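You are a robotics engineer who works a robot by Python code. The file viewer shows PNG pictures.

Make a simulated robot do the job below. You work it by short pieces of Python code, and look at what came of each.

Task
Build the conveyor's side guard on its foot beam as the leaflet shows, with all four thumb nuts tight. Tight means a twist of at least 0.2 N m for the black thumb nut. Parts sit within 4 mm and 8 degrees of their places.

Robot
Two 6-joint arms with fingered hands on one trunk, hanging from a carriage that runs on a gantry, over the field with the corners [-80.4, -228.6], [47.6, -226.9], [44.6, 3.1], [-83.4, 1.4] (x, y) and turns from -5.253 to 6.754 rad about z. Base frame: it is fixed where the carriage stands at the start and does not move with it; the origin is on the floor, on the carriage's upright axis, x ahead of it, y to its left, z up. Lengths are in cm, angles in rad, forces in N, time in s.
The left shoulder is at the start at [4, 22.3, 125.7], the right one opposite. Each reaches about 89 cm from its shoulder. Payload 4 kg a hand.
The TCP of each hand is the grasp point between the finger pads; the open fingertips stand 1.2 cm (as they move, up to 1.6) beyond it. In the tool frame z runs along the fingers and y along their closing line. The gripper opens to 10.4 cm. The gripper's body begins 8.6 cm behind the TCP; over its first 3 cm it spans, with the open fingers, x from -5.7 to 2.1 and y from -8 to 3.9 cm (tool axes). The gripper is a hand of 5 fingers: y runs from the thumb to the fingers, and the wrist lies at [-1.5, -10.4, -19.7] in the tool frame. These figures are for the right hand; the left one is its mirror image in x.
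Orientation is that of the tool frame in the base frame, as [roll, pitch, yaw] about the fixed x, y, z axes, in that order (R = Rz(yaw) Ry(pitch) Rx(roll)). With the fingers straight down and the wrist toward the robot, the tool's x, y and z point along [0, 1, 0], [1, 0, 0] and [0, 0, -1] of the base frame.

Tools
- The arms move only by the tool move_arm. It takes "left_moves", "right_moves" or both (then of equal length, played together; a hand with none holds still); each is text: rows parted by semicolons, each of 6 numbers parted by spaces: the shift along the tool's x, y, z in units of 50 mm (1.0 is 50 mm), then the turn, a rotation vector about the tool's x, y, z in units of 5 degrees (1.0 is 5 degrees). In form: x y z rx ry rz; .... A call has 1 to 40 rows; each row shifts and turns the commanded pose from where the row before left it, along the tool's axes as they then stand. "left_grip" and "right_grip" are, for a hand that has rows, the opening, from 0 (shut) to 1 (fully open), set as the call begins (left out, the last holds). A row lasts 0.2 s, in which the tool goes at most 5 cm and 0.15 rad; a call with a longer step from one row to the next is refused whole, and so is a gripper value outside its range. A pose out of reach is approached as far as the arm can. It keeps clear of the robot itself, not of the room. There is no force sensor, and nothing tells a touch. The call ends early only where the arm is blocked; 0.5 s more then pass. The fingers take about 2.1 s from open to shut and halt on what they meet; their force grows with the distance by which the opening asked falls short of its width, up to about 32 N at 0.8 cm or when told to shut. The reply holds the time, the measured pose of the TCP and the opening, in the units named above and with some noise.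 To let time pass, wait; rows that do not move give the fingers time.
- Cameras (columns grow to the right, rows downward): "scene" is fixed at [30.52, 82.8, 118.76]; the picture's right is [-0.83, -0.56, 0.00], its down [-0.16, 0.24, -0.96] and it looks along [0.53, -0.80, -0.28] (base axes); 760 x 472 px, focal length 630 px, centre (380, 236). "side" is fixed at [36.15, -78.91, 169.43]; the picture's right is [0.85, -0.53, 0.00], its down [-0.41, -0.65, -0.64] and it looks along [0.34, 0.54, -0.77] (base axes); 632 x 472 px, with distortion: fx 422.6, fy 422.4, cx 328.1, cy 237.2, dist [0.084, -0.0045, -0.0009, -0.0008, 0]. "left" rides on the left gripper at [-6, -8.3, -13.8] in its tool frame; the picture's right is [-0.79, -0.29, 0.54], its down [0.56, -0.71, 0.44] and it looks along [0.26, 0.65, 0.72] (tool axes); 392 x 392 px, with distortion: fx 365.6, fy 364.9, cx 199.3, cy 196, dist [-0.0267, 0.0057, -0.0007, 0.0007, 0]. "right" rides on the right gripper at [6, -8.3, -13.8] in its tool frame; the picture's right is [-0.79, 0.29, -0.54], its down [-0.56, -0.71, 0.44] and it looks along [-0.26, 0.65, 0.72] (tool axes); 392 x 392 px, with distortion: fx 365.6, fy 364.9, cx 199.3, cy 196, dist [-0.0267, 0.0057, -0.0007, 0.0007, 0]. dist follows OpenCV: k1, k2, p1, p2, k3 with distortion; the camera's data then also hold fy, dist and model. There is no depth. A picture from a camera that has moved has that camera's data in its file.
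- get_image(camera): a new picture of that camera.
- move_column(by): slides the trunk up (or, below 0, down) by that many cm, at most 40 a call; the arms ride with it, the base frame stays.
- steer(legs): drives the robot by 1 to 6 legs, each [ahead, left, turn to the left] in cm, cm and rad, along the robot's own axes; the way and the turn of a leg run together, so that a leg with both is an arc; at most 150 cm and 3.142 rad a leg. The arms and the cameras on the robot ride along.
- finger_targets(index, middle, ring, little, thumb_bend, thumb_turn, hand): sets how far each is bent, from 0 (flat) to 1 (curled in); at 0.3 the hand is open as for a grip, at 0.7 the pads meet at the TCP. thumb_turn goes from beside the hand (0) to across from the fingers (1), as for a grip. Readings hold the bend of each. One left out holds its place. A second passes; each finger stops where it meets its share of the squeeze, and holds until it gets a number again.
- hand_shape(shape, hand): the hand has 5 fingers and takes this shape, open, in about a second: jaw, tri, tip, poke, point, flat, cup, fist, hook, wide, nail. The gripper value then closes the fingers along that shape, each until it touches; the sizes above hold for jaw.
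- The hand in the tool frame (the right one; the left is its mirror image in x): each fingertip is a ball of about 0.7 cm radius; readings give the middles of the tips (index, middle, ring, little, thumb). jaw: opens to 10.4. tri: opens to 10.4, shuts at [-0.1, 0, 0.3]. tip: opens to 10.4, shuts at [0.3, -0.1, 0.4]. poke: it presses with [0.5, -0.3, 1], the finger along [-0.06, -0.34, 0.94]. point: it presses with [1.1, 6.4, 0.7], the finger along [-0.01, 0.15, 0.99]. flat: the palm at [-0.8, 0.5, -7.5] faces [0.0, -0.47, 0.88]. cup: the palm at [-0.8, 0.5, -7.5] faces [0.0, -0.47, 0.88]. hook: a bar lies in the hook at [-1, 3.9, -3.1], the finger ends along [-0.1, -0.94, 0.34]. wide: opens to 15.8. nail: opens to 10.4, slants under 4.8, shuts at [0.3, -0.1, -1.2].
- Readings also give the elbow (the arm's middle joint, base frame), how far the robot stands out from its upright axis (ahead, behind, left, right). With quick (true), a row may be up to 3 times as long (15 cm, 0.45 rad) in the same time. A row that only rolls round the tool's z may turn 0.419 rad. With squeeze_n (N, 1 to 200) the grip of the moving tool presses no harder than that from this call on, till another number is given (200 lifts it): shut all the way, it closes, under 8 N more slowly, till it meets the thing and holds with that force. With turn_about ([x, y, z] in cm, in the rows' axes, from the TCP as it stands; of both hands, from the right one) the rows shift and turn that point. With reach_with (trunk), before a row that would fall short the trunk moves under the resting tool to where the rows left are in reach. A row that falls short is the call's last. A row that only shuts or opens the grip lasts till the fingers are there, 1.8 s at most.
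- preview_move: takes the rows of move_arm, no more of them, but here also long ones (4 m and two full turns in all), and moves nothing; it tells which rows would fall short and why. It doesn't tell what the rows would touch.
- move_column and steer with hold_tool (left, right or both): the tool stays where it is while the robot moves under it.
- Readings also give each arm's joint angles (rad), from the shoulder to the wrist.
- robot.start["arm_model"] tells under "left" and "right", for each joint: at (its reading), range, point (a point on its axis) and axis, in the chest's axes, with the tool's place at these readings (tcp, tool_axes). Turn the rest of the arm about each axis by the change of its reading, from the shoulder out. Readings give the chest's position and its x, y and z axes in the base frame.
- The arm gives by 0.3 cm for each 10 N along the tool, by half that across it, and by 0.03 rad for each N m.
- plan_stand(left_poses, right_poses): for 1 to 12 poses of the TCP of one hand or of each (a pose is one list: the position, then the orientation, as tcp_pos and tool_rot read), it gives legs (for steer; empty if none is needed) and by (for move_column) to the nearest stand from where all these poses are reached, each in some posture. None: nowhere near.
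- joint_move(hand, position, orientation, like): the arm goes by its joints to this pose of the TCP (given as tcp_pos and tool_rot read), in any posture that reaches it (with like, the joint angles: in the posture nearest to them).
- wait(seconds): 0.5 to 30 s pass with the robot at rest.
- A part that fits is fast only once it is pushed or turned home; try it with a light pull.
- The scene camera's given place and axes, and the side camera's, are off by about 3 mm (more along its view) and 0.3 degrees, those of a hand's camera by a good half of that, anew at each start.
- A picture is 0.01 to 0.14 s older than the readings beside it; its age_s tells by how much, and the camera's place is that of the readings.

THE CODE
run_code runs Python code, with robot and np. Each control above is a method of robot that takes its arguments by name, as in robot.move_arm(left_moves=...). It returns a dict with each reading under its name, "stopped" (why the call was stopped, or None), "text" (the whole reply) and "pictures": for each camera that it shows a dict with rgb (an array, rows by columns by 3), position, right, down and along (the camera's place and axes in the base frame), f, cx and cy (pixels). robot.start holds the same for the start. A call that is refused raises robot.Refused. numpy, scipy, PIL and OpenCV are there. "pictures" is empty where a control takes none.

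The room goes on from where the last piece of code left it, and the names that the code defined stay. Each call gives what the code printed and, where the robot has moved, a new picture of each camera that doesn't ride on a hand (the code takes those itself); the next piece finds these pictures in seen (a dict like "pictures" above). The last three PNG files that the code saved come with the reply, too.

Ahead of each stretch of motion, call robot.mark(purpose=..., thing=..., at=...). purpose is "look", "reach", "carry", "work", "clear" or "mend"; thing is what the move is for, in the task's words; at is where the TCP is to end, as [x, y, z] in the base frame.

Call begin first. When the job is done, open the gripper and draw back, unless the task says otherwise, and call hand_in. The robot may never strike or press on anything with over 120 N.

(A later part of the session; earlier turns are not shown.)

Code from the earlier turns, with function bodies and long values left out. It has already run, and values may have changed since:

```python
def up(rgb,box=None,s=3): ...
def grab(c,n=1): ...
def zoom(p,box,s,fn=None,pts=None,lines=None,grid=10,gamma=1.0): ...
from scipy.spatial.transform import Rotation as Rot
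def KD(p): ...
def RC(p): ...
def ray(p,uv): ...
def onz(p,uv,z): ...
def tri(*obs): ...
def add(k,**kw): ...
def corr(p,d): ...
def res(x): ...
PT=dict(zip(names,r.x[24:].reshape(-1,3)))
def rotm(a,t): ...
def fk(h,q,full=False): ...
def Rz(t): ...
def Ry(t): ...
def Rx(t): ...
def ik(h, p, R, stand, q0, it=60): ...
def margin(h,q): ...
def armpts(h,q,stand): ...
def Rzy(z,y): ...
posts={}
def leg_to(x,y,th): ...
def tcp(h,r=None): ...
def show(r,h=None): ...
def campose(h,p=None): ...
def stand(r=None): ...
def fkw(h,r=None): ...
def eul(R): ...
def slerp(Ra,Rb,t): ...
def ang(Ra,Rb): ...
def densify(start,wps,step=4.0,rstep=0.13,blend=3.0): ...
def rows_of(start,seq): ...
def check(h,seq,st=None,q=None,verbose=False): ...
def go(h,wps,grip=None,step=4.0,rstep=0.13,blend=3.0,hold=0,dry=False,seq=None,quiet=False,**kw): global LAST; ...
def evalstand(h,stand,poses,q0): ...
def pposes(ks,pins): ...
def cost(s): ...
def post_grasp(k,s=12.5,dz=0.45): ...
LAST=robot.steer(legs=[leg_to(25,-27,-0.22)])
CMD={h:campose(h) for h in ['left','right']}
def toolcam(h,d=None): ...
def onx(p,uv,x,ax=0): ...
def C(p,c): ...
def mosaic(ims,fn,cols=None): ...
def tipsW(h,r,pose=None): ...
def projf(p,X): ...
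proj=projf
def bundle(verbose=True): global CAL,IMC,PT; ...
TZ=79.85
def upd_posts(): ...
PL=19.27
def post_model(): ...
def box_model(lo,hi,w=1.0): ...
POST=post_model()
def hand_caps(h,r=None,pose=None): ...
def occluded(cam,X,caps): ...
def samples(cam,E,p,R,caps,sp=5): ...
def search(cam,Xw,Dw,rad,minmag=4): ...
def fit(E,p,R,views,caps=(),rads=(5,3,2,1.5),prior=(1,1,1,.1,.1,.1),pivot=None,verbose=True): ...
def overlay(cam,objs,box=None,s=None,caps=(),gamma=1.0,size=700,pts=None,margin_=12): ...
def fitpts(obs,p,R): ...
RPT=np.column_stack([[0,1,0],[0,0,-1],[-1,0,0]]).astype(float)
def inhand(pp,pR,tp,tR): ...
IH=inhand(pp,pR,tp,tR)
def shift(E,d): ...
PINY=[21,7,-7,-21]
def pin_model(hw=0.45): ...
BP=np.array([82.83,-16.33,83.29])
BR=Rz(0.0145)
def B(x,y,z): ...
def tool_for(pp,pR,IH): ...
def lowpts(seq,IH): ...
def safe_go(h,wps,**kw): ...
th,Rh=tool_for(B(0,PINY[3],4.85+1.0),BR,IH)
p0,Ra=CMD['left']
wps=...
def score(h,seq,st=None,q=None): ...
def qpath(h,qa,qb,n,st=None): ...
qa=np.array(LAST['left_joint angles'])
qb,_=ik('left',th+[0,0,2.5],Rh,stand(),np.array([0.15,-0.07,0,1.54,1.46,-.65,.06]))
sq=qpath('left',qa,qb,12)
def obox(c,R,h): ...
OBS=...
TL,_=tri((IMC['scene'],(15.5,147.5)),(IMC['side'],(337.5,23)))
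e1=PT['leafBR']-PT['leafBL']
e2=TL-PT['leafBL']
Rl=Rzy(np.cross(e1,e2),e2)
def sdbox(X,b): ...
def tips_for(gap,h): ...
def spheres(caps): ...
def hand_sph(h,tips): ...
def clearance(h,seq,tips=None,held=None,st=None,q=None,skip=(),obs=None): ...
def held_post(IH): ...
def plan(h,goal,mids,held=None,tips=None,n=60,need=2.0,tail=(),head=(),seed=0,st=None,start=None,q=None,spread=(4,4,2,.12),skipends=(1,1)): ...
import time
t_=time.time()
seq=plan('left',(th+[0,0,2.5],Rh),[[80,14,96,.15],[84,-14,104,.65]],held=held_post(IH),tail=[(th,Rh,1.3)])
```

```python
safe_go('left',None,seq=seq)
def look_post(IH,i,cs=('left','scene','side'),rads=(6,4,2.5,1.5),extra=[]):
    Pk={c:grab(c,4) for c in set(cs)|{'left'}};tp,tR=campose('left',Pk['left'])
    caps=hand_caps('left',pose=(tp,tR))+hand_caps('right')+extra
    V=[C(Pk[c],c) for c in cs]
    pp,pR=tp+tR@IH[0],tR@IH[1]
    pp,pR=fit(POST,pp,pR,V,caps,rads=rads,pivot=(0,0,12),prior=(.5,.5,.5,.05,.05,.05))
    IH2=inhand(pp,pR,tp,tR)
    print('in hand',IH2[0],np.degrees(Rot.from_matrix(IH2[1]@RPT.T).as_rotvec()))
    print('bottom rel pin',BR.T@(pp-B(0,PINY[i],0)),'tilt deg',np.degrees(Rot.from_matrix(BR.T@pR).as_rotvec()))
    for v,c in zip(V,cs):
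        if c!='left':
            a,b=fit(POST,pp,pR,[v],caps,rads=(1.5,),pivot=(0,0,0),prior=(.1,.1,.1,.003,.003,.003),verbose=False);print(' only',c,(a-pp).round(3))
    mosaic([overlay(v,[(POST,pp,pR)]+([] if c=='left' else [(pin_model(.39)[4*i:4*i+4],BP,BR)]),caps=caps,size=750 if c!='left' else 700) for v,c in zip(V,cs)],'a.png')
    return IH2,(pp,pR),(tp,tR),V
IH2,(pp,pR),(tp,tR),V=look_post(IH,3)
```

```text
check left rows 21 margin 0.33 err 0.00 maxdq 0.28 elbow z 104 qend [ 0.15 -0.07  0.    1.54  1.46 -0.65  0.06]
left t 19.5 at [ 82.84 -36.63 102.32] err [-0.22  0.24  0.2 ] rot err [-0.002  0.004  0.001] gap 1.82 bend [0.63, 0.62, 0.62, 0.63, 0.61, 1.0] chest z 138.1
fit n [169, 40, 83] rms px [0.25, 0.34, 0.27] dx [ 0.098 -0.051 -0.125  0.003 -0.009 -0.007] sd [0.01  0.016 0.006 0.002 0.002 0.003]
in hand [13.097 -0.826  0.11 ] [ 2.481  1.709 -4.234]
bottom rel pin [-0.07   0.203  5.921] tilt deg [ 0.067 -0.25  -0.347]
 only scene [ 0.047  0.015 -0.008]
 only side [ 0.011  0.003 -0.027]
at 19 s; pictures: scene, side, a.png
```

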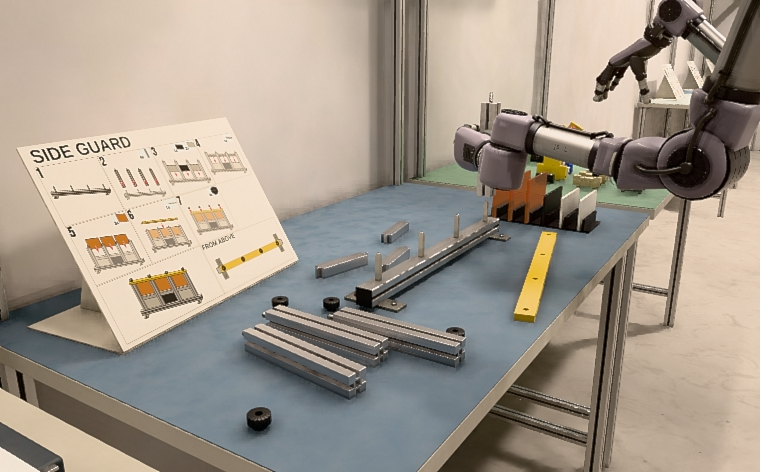

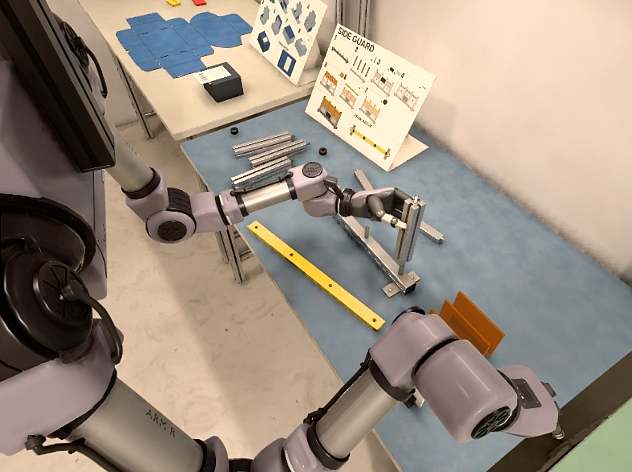

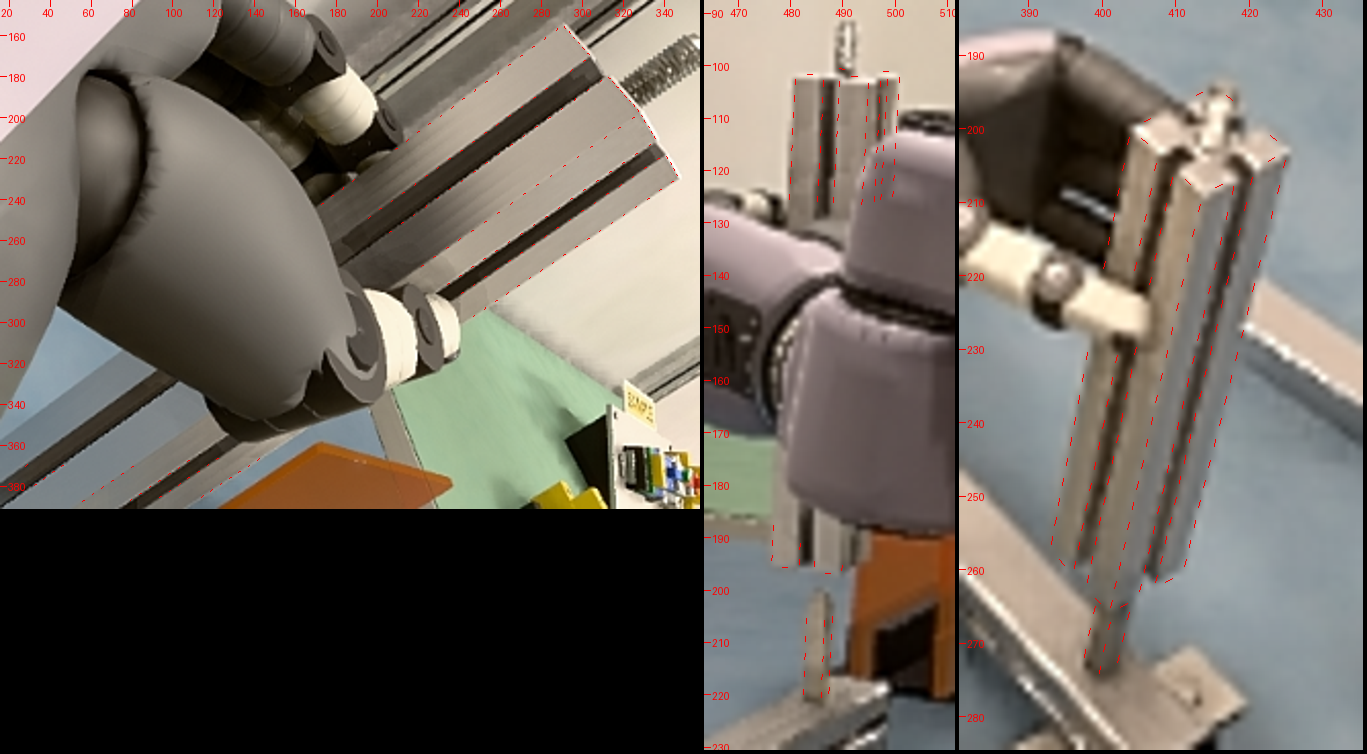

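```python
def servo(h,cur,tgt):
    """command pose that moves the object from cur to tgt"""
    dR=tgt[1]@cur[1].T;p,R=CMD[h]
    return tgt[0]+dR@(p-cur[0]),dR@R
IH=IH2
robot.mark(purpose='carry',thing='post',at=tool_for(B(0,PINY[3],0),BR,IH)[0].tolist())
w1=servo('left',(pp,pR),(B(0,PINY[3],5.35),BR));w2=servo('left',(pp,pR),(B(0,PINY[3],3.5),BR))
go('left',None,seq=[w1,w1]+densify(w1,[w2],step=0.5))
IH2,(pp,pR),(tp,tR),V=look_post(IH,3,rads=(4,2.5,1.5))
```

```text
check left rows 6 margin 0.33 err 0.00 maxdq 0.05 elbow z 105 qend [ 0.17 -0.05  0.    1.44  1.58 -0.64 -0.07]
left t 21.2 at [ 83.13 -37.    99.86] err [-0.06  0.06  0.15] rot err [-0.001  0.002 -0.005] gap 1.82 bend [0.63, 0.62, 0.62, 0.63, 0.61, 1.0] chest z 138.1
fit n [176, 35, 84] rms px [0.17, 0.32, 0.17] dx [-0.096  0.128 -0.015 -0.001  0.007  0.003] sd [0.009 0.013 0.006 0.002 0.001 0.003]
in hand [13.095 -0.996 -0.014] [ 2.326  1.664 -4.614]
bottom rel pin [ 0.011 -0.057  3.439] tilt deg [-0.008  0.264 -0.192]
 only scene [ 0.019 -0.005  0.027]
 only side [ 0.006  0.008 -0.009]
at 21 s; pictures: scene, side, a.png
```

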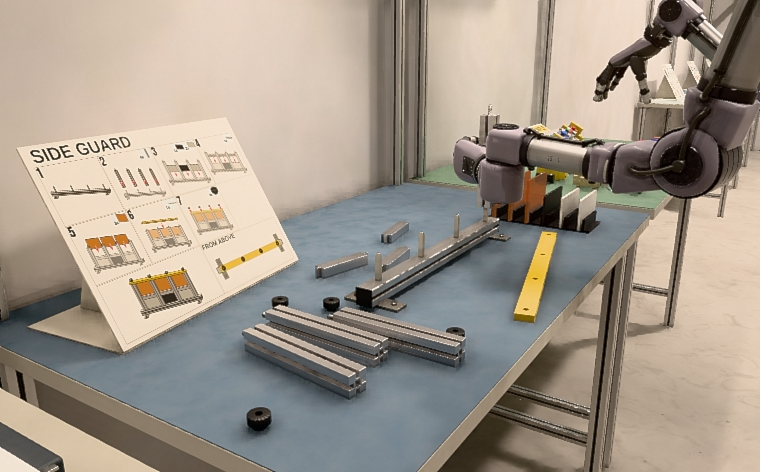

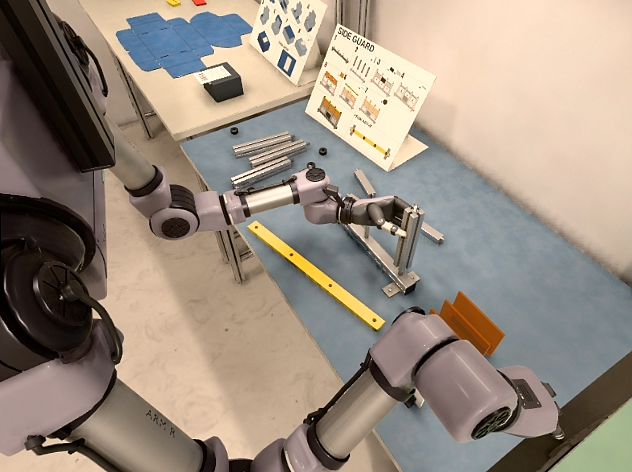

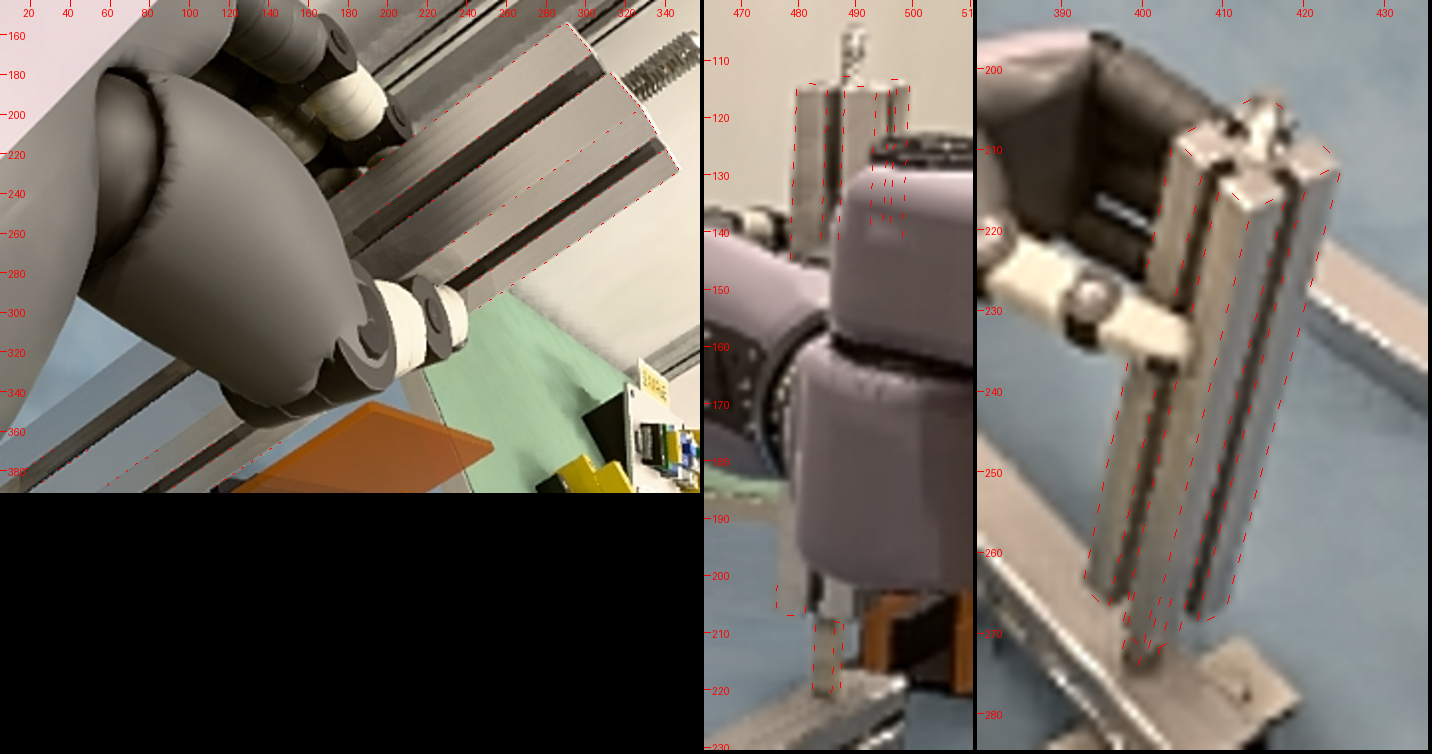

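```python
IH=IH2
w=servo('left',(pp,pR),(B(0,PINY[3],-0.2),BR))
go('left',[w],step=0.7,hold=1)
IH2,(pp,pR),(tp,tR),V=look_post(IH,3,rads=(5,3,2,1.5))
```

```text
check left rows 7 margin 0.36 err 0.00 maxdq 0.06 elbow z 105 qend [ 0.21 -0.02  0.    1.27  1.8  -0.65 -0.3 ]
left t 23.1 at [ 83.03 -36.99  96.45] err [-0.09  0.01  0.38] rot err [-0.005 -0.001 -0.004] gap 1.76 bend [0.62, 0.62, 0.62, 0.63, 0.61, 1.0] chest z 138.1
fit n [173, 40, 75] rms px [0.15, 0.29, 0.2] dx [ 0.002 -0.008  0.032  0.003  0.006 -0.003] sd [0.009 0.014 0.006 0.002 0.002 0.003]
in hand [13.057 -1.056 -0.041] [ 2.51   1.822 -4.929]
bottom rel pin [-0.056 -0.076  0.063] tilt deg [-0.097  0.143 -0.125]
 only scene [ 0.    -0.     0.008]
 only side [-0.03  -0.027 -0.025]
at 23 s; pictures: scene, side, a.png
```

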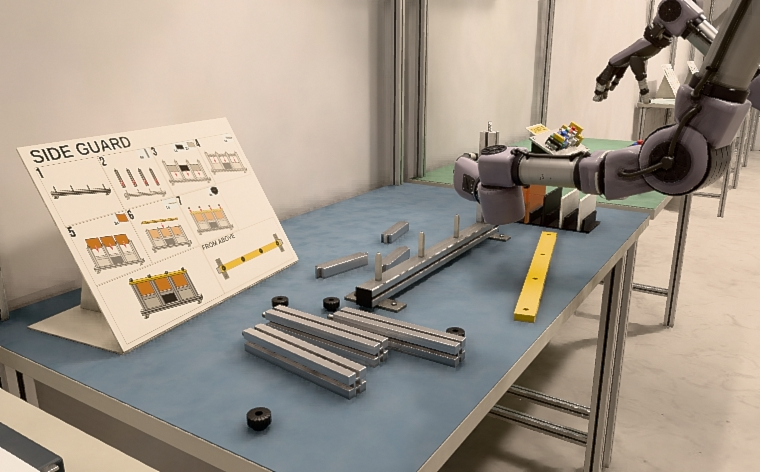

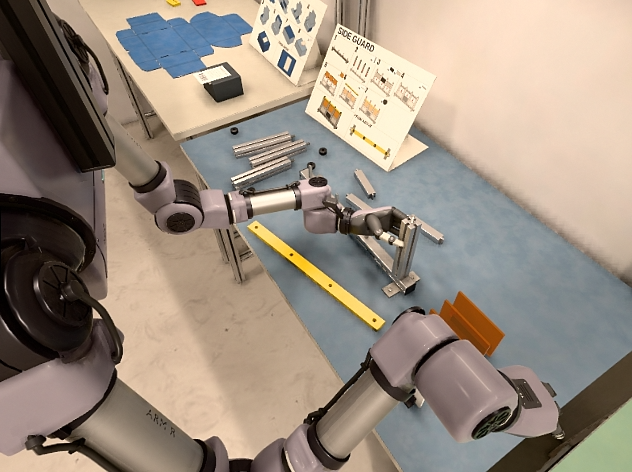

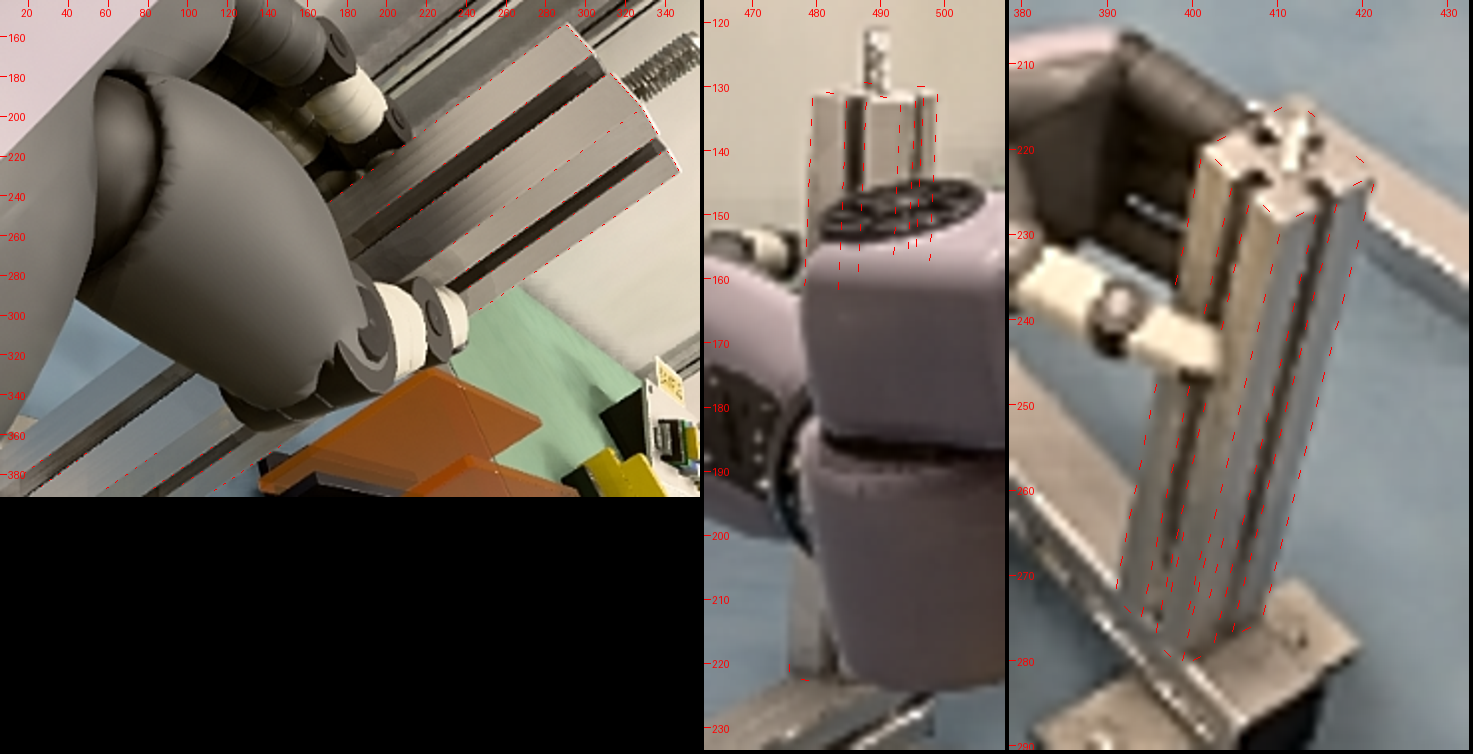

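```python
IH=IH2
robot.mark(purpose='work',thing='post',at=(CMD['left'][0]).tolist())
pc,Rc=CMD['left']
go('left',[(pc+[0,0,-0.3],Rc)],step=0.3,hold=1)
IH2,(pp,pR),(tp,tR),V=look_post(IH,3,rads=(4,2,1.5))
go('left',[(pc+[0,0,0.55],Rc)],step=0.4,hold=1)
IH2,(pp,pR),(tp,tR),V=look_post(IH2,3,rads=(5,3,2,1.5))
```

```text
check left rows 2 margin 0.38 err 0.00 maxdq 0.04 elbow z 105 qend [ 0.21 -0.02  0.    1.25  1.81 -0.66 -0.32]
left t 24.0 at [ 83.05 -37.01  96.49] err [-0.07 -0.01  0.73] rot err [-0.007 -0.006 -0.007] gap 1.76 bend [0.62, 0.62, 0.63, 0.64, 0.61, 1.0] chest z 138.12
fit n [182, 36, 77] rms px [0.17, 0.42, 0.22] dx [ 0.016 -0.03   0.041  0.005  0.011 -0.003] sd [0.01  0.014 0.006 0.002 0.002 0.003]
in hand [13.006 -1.162 -0.073] [ 2.668  2.11  -5.535]
bottom rel pin [-0.08  -0.098  0.154] tilt deg [ 0.059  0.455 -0.469]
 only scene [ 0.038  0.023 -0.107]
 only side [-0.033 -0.046 -0.036]
check left rows 4 margin 0.37 err 0.00 maxdq 0.02 elbow z 105 qend [ 0.19 -0.03  0.    1.31  1.76 -0.65 -0.26]
left t 25.3 at [ 83.   -36.94  96.6 ] err [-0.12  0.06 -0.02] rot err [-0.001  0.002 -0.006] gap 1.78 bend [0.63, 0.62, 0.63, 0.63, 0.61, 1.0] chest z 138.09
fit n [170, 33, 76] rms px [0.29, 0.27, 0.27] dx [-0.009  0.004 -0.042 -0.01  -0.023  0.005] sd [0.009 0.014 0.016 0.002 0.002 0.003]
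in hand [13.074 -0.911  0.055] [ 2.353  1.512 -4.257]
bottom rel pin [ 0.035 -0.062  0.215] tilt deg [-0.134 -0.401 -0.085]
 only scene [ 0.004  0.018 -0.077]
 only side [-0.024 -0.04  -0.058]
at 25 s; pictures: scene, side, a.png
```

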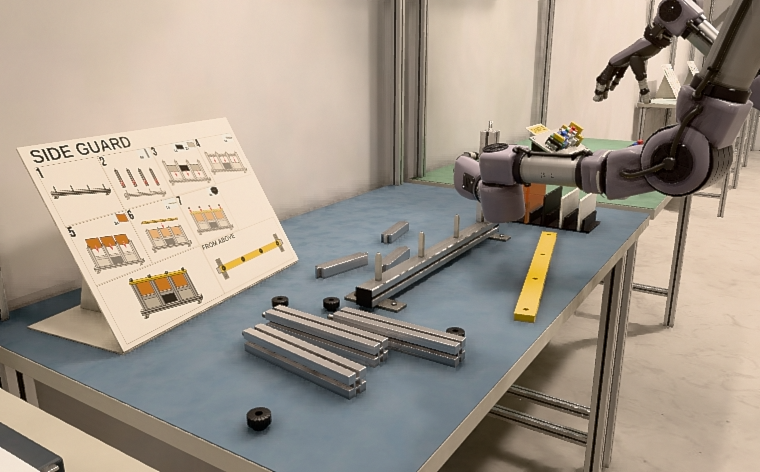

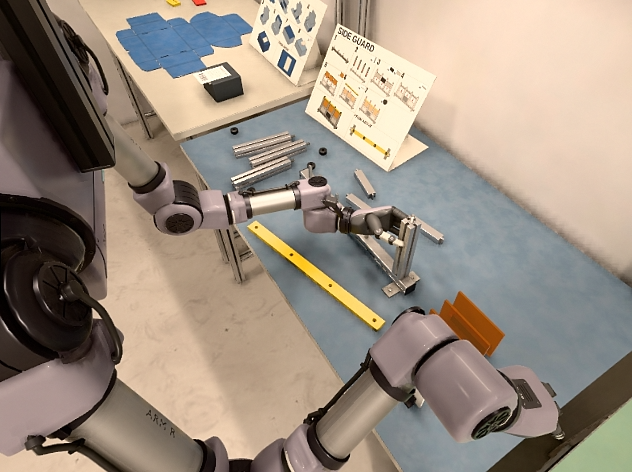

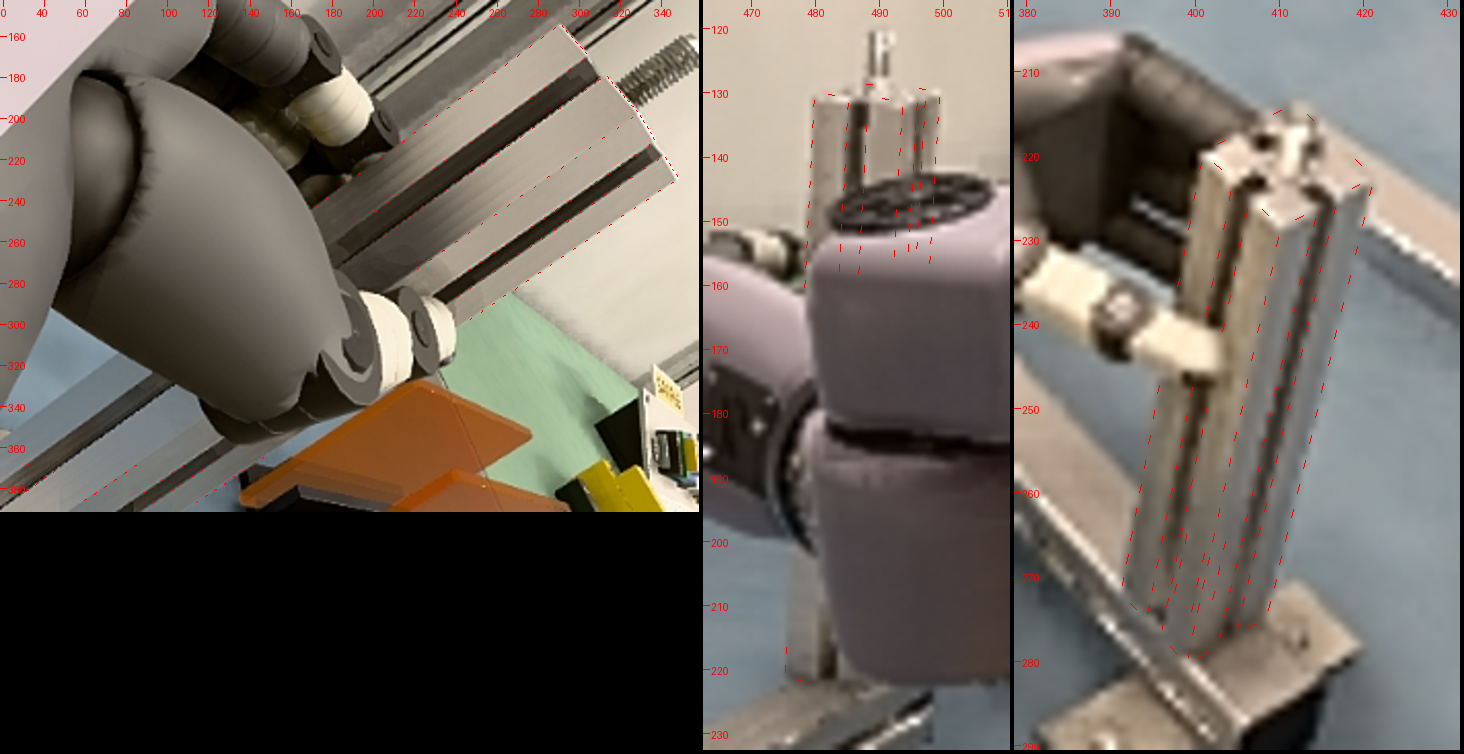

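```python
def lying_R(d): # post frame for a lying post: Zp=d, Xp=left
    y=np.cross([0,0,1],d);return np.column_stack([y,np.cross(d,y),d])
def refit_lying(k,V,caps,show_=False):
    o=posts[k];p,R=fit(POST,o['n'],lying_R(o['d']),V,caps,rads=(3,2,1.5),pivot=(0,0,10),prior=(.5,.5,.05,.002,.002,.05))
    d=R[:,2].copy();d[2]=0;d/=np.linalg.norm(d);print(k,'moved',p-o['n'],np.degrees(np.cross(o['d'],d)[2]))
    posts[k]=dict(n=np.r_[p[:2],TZ+1.5],d=d);return p,R
refit_lying('B',V[1:],[])
OBS['P3']=obox(B(0,PINY[3],10.7),BR,(1.5,1.5,10.7))
pB,RB=post_grasp('B',12.6,0.3)
robot.mark(purpose='clear',thing='post',at=(pc+[0,4.5,1]).tolist())
go('left',[(pc+[0,0,0.25],Rc)],grip=0.45,hold=3)
p1=CMD['left'][0]-4*Rc[:,2]+[0,0,0.7]
seq=plan('left',(pB+[0,0,6.5],RB),[[83,-15,101,.25],[81,12,95,.7]],head=[(p1,Rc,2.5)],tail=[(pB+[0,0,4],RB,2)],skipends=(2,1))
print(np.array([p for p,R in seq]).round(1))
```

```text
fit n [170, 77] rms px [0.23, 0.35] dx [ 0.005 -0.051 -0.034 -0.001  0.001  0.001] sd [0.039 0.025 0.017 0.002 0.002 0.003]
B moved [ 0.004 -0.057 -0.026] 0.03612071038830845
check left rows 4 margin 0.38 err 0.00 maxdq 0.03 elbow z 105 qend [ 0.2  -0.02  0.    1.29  1.78 -0.65 -0.28]
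left t 26.6 at [ 82.96 -37.09  96.39] err [-0.16 -0.09  0.08] rot err [-0.001  0.003 -0.005] gap 4.64 bend [0.51, 0.52, 0.52, 0.52, 0.56, 1.0] chest z 138.09
plan [27.63  0.41  0.31] (4.560012845477793, 'pin2', 2) [[83.0, -15.0, 101.0, 0.25], [81.0, 12.0, 95.0, 0.7]]
[[ 83.  -34.5  96.7]
 [ 82.9 -31.4  97.3]
 [ 82.9 -28.   98. ]
 [ 82.9 -24.2  98.9]
 [ 83.  -20.4  99.8]
 [ 82.9 -16.7 100.3]
 [ 82.8 -13.  100.3]
 [ 82.6  -9.3  99.7]
 [ 82.3  -5.6  98.9]
 [ 82.   -1.9  98.1]
 [ 81.8   1.7  97.3]
 [ 81.5   5.4  96.5]
 [ 81.2   9.   95.6]
 [ 81.1  12.6  94.6]
 [ 81.1  15.9  93.3]
 [ 81.1  19.2  91.9]
 [ 81.2  22.5  90.5]
 [ 81.2  25.5  89.1]
 [ 81.3  27.6  87.5]
 [ 81.3  28.2  85.6]]
at 27 s; pictures: scene, side
```

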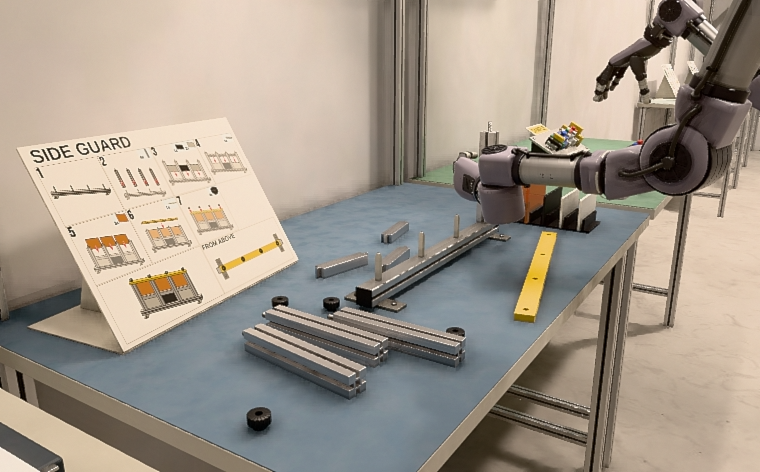

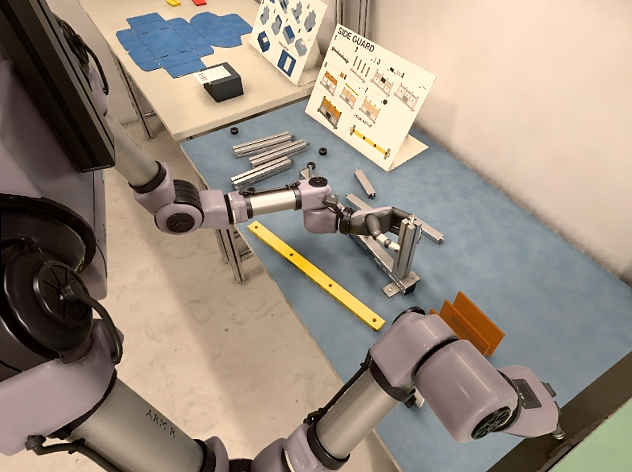

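```python
Aw=armpts('left',np.array(LAST['left_joint angles']),stand());a_,B_,pts_,axs_=fk('left',np.array(LAST['left_joint angles']),True);axw=axs_@Rz(stand()[2]).T
print(Aw,axw)
zoom(seen['scene'],(440,90,760,250),4,'c.png',pts=proj(IMC['scene'],np.vstack([Aw,Aw[4]+5*axw[4],Aw[4]-5*axw[4]])),grid=20)
robot.mark(purpose='reach',thing='post',at=pB.tolist())
safe_go('left',None,seq=seq)
Pk={c:grab(c,3) for c in ['left','scene']};caps=hand_caps('left')
V=[C(Pk[c],c) for c in Pk]
p,R=refit_lying('B',V,caps)
mosaic([overlay(v,[(POST,p,R)],caps=caps) for v in V],'a.png')
print(LAST['left_fingertips'])
```

```text
[[ 31.844 -13.545 138.09 ]
 [ 33.436  -6.666 138.09 ]
 [ 42.774  -9.642 104.962]
 [ 52.127 -11.933 101.189]
 [ 71.723 -18.004  93.493]
 [ 75.259 -22.195  93.884]] [[-0.226 -0.974  0.   ]
 [ 0.955 -0.221  0.198]
 [-0.23  -0.973  0.022]
 [-0.97   0.231  0.077]
 [ 0.123  0.195  0.973]
 [-0.643  0.763 -0.071]]
check left rows 20 margin 0.43 err 0.00 maxdq 0.31 elbow z 104 qend [ 0.31  0.56  0.    0.94 -0.12 -1.25  1.54]
left t 31.2 at [81.17 28.33 85.58] err [-0.12  0.15 -0.07] rot err [-0.004  0.     0.   ] gap 4.72 bend [0.52, 0.52, 0.52, 0.52, 0.51, 1.0] chest z 138.09
fit n [176, 141] rms px [0.25, 0.24] dx [ 0.025 -0.079 -0.102  0.     0.001  0.002] sd [0.015 0.006 0.008 0.002 0.001 0.001]
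B moved [ 0.023 -0.099 -0.092] 0.11147485477682913
[[-0.78, 3.03, 0.39], [1.0, 3.08, 0.4], [2.91, 3.08, 0.02], [4.97, 3.11, -1.14], [0.02, -3.19, 0.33]]
at 31 s; pictures: scene, side, c.png, a.png
```

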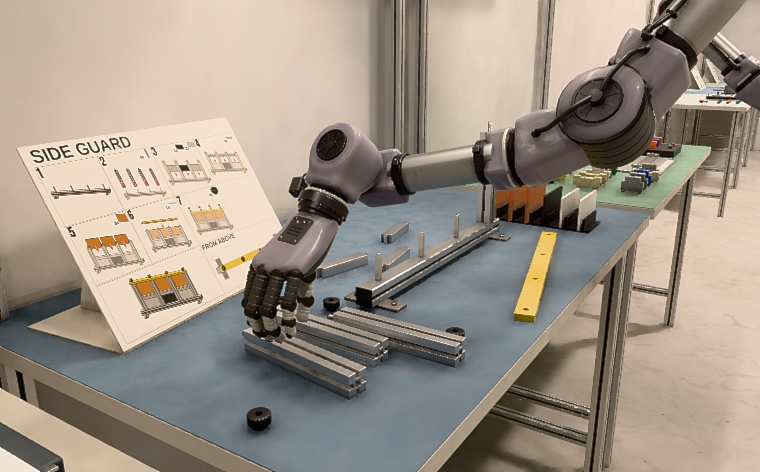

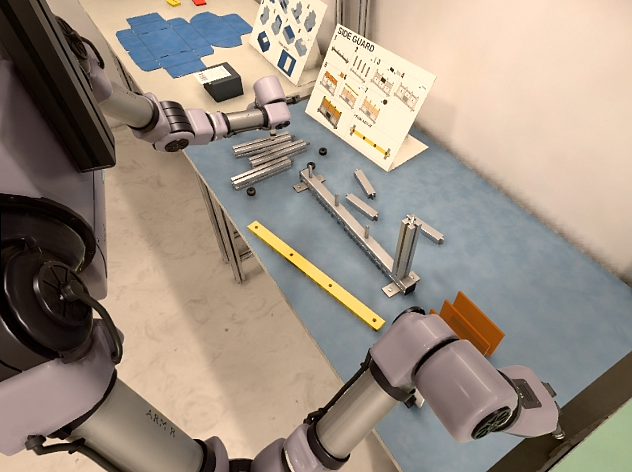

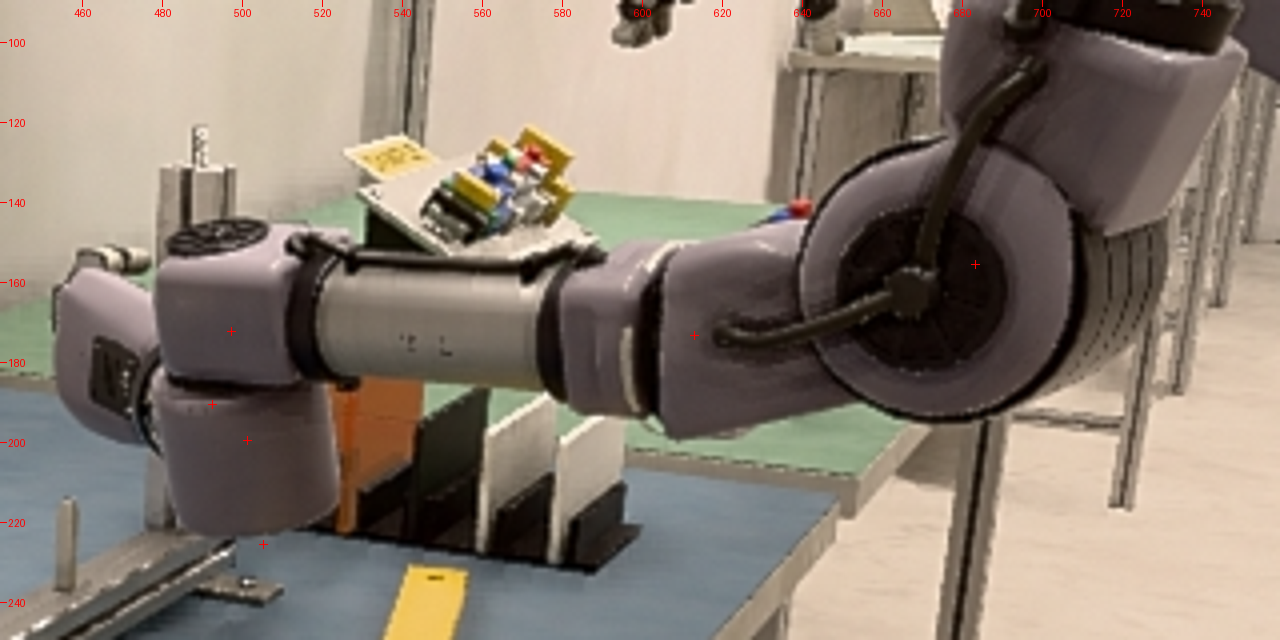

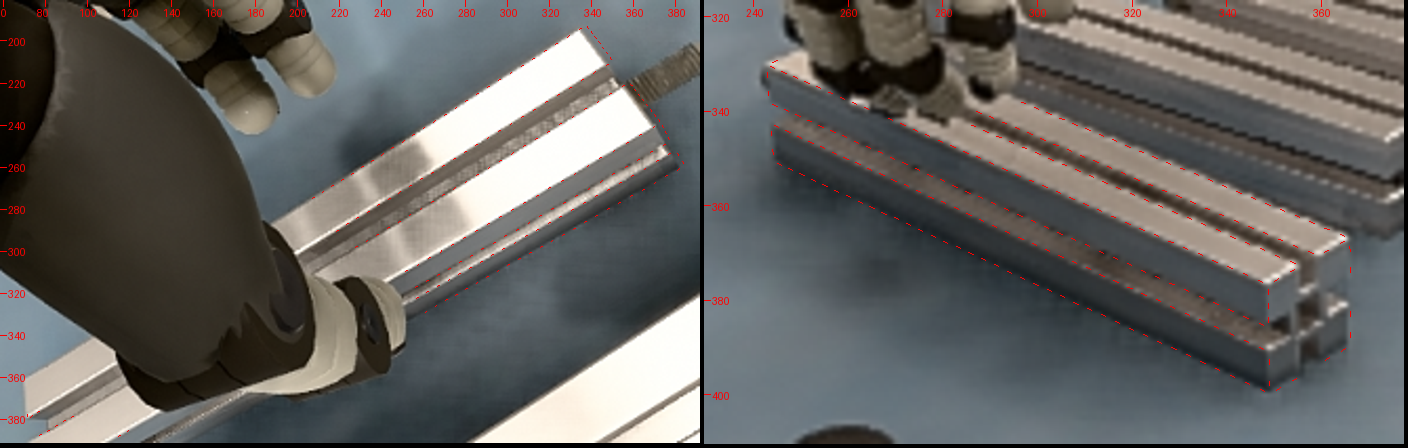

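```python
PL=19.22;POST=post_model()
def arm_caps(h,q,st):
    a,Bm,pts,axs=fk(h,q,True);Cz=Rz(st[2]);A=pts@Cz.T+np.array([st[0],st[1],st[3]]);ax=axs@Cz.T
    u=ax[4]*np.sign((A[3]-A[4])@ax[4])
    return [(A[1],A[2],6.5),(A[2]-2.5*ax[2],A[2]+2.5*ax[2],7),(A[2],A[3],6),(A[3],A[4]+6.3*u,3.7),(A[4]-1.3*u,A[4]+7*u,4.3)]
_hc=hand_caps
def hand_caps(h,r=None,pose=None):
    r=r or LAST
    return _hc(h,r,pose)[:-4]+arm_caps(h,np.array(r[h+'_joint angles']),stand(r))
def hand_sph(h,tips):
    r={h+'_fingertips':tips,h+'_joint angles':LAST[h+'_joint angles'],'chest position':LAST['chest position'],'chest axes':LAST['chest axes']}
    caps=_hc(h,r,(np.zeros(3),np.eye(3)))[:-4];m=np.array([-1,1,1.]) if h=='left' else np.ones(3)
    caps.append((np.array([6,-8.3,-13.8])*m+[0,-.8,-.9],np.array([6.3,-10,-15.7])*m,2.2))
    return spheres(caps)
def clearance(h,seq,tips=None,held=None,st=None,q=None,skip=(),obs=None):
    st=st or stand();q=np.array(LAST[h+'_joint angles']) if q is None else q
    Cs,Rs=hand_sph(h,LAST[h+'_fingertips'] if tips is None else tips)
    if held is not None: Cs=np.vstack([Cs,held[0]]);Rs=np.r_[Rs,held[1]]
    w=9;dq=0;cl=[]
    for j,(p,R) in enumerate(seq):
        q2,e=ik(h,p,R,st,q,25);dq=max(dq,np.abs(q2-q).max());q=q2
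        if e>0.05: return -e,9,[(-9,'reach',j)],q
        w=min(w,margin(h,q),abs(q[5])-0.15,1.45-q[1],q[3]-0.15)
        Ca,Ra_=spheres(arm_caps(h,q,st))
        X=np.vstack([Cs@R.T+p,Ca]);rr=np.r_[Rs,Ra_]
        cl.append(min((round(float((sdbox(X,b)-rr).min()),2),k,j) for k,b in (obs or OBS).items() if k not in skip))
    return w,dq,cl,q
IHT=(IH2[0]-np.array([12.9+0.15,0,0]),IH2[1])   # typical in-hand pose, without the grip distance
def pick_post(k,s,off=0.1):
    p,R=post_grasp(k,s,0.22)
    go('left',[(p+[0,off,2.5],R),(p+[0,off,0],R)],step=1.5,hold=0)
    go('left',[(p,R)],grip=0.0,hold=4)
    del OBS['post'+k]
    return p,R
def lift_post(s,i,dz=6):
    robot.mark(purpose='carry',thing='post',at=B(0,PINY[i],s).tolist())
    p,R=CMD['left']
    go('left',[(p+[0,0,2],R,1.0),(p+[0,0,dz],R,3)])
    Pk={c:grab(c,3) for c in ['left','scene']};tp,tR=campose('left',Pk['left']);caps=hand_caps('left',pose=(tp,tR))
    V=[C(Pk[c],c) for c in Pk]
    pp,pR=fit(POST,tp+tR@(IHT[0]+[s,0,0]),tR@IHT[1],V,caps,rads=(8,6,4,2.5,1.5),pivot=(0,0,12),prior=(.5,.5,.5,.08,.08,.08))
    IH=inhand(pp,pR,tp,tR);print('in hand',IH[0],np.degrees(Rot.from_matrix(IH[1]@RPT.T).as_rotvec()))
    mosaic([overlay(v,[(POST,pp,pR)],caps=caps,size=800) for v in V],'a.png')
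    return IH
pick_post('B',12.6)
IH=lift_post(12.6,2)
```

```text
check left rows 3 margin 0.67 err 0.00 maxdq 0.09 elbow z 111 qend [ 0.39  0.51  0.    0.7  -0.2  -1.09  1.57]
left t 32.3 at [81.31 28.4  81.67] err [-0.01  0.2   0.1 ] rot err [-0.004  0.001 -0.003] gap 4.72 bend [0.52, 0.52, 0.52, 0.52, 0.51, 1.0] chest z 138.09
check left rows 5 margin 0.67 err 0.00 maxdq 0.01 elbow z 111 qend [ 0.39  0.51  0.    0.71 -0.2  -1.09  1.58]
left t 33.7 at [81.36 28.16 81.65] err [0.05 0.06 0.08] rot err [-0.004  0.001 -0.006] gap 2.44 bend [0.63, 0.62, 0.62, 0.63, 0.59, 1.0] chest z 138.09
check left rows 4 margin 0.69 err 0.00 maxdq 0.11 elbow z 111 qend [ 0.29  0.58  0.    1.02 -0.09 -1.32  1.53]
left t 35.1 at [81.45 28.23 87.63] err [0.13 0.13 0.06] rot err [-0.003 -0.    -0.003] gap 1.95 bend [0.63, 0.63, 0.63, 0.65, 0.59, 1.0] chest z 138.09
fit n [191, 114] rms px [0.34, 0.27] dx [ 0.022 -0.134 -0.022 -0.002 -0.011  0.008] sd [0.008 0.006 0.009 0.002 0.001 0.001]
in hand [12.581 -1.14   0.215] [ 2.401  0.842 -4.716]
at 35 s; pictures: scene, side, a.png
```

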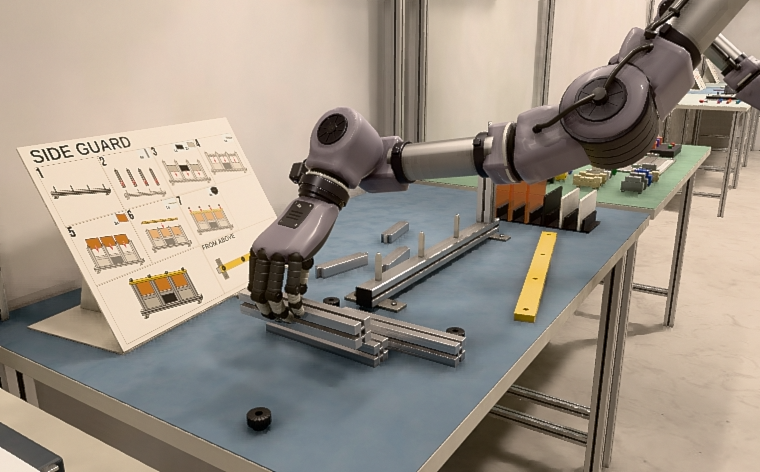

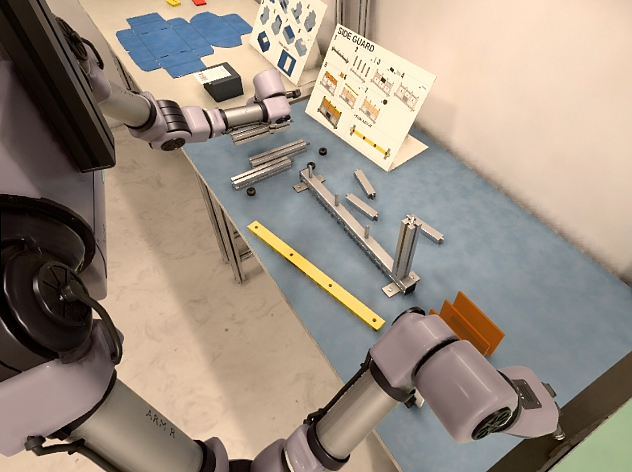

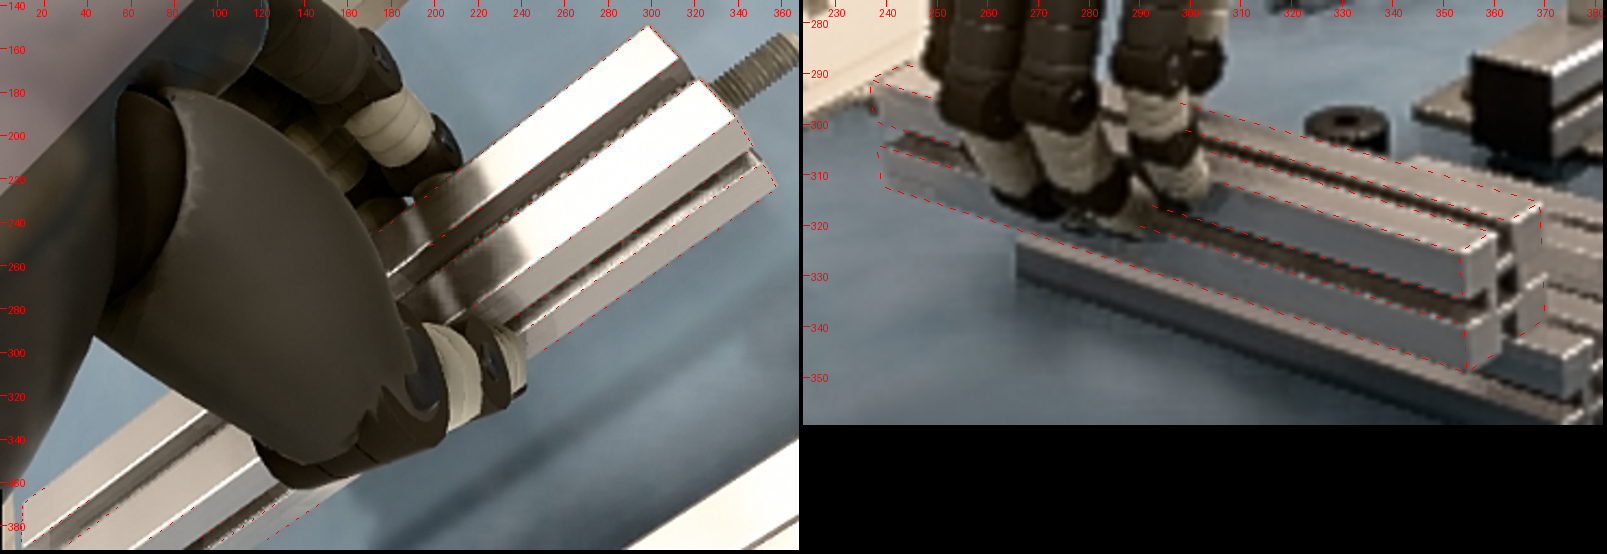

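```python
def carry_post(IH,i,mids,n=60):
    th,Rh=tool_for(B(0,PINY[i],5.85),BR,IH)
    seq=plan('left',(th+[0,0,2.0],Rh),mids,held=held_post(IH),tail=[(th,Rh,1.2)],n=n,skipends=(1,2))
    w,dq,cl,q=clearance('left',seq,held=held_post(IH));print(w,dq,sorted(cl)[:4])
    if w<0.1 or dq>0.45 or sorted(cl)[2][0]<1.0: raise Exception('path')
    safe_go('left',None,seq=seq)
    return look_post(IH,i)
IH,(pp,pR),(tp,tR),V=carry_post(IH,2,[[82,13,95,.3],[84,-8,103,.72]])
```

```text
plan [21.94  0.38  0.29] (2.28, 'pin1', 11) [[83.38, 13.43, 94.48, 0.29], [83.61, -8.45, 101.38, 0.69]]
0.3794946529437633 0.32048259459141204 [(0.5, 'pin2', 17), (1.6, 'pin2', 16), (2.18, 'pin2', 15), (2.41, 'pin1', 11)]
check left rows 18 margin 0.57 err 0.00 maxdq 0.32 elbow z 106 qend [ 0.06  0.31  0.    1.59  1.88 -0.63  0.  ]
left t 39.2 at [ 82.92 -22.68 101.82] err [-0.09  0.22  0.05] rot err [-0.001 -0.002 -0.003] gap 1.86 bend [0.63, 0.63, 0.63, 0.64, 0.59, 1.0] chest z 138.09
fit n [190, 7, 81] rms px [0.18, 0.3, 0.29] dx [ 0.023  0.05  -0.022  0.    -0.013 -0.014] sd [0.009 0.013 0.005 0.002 0.001 0.003]
in hand [12.617 -0.961  0.175] [ 3.206  0.784 -3.979]
bottom rel pin [0.112 0.255 5.882] tilt deg [-0.071 -0.857 -0.989]
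 only scene [-0.039 -0.021  0.019]
 only side [-0.053 -0.01  -0.075]
at 39 s; pictures: scene, side, a.png
```

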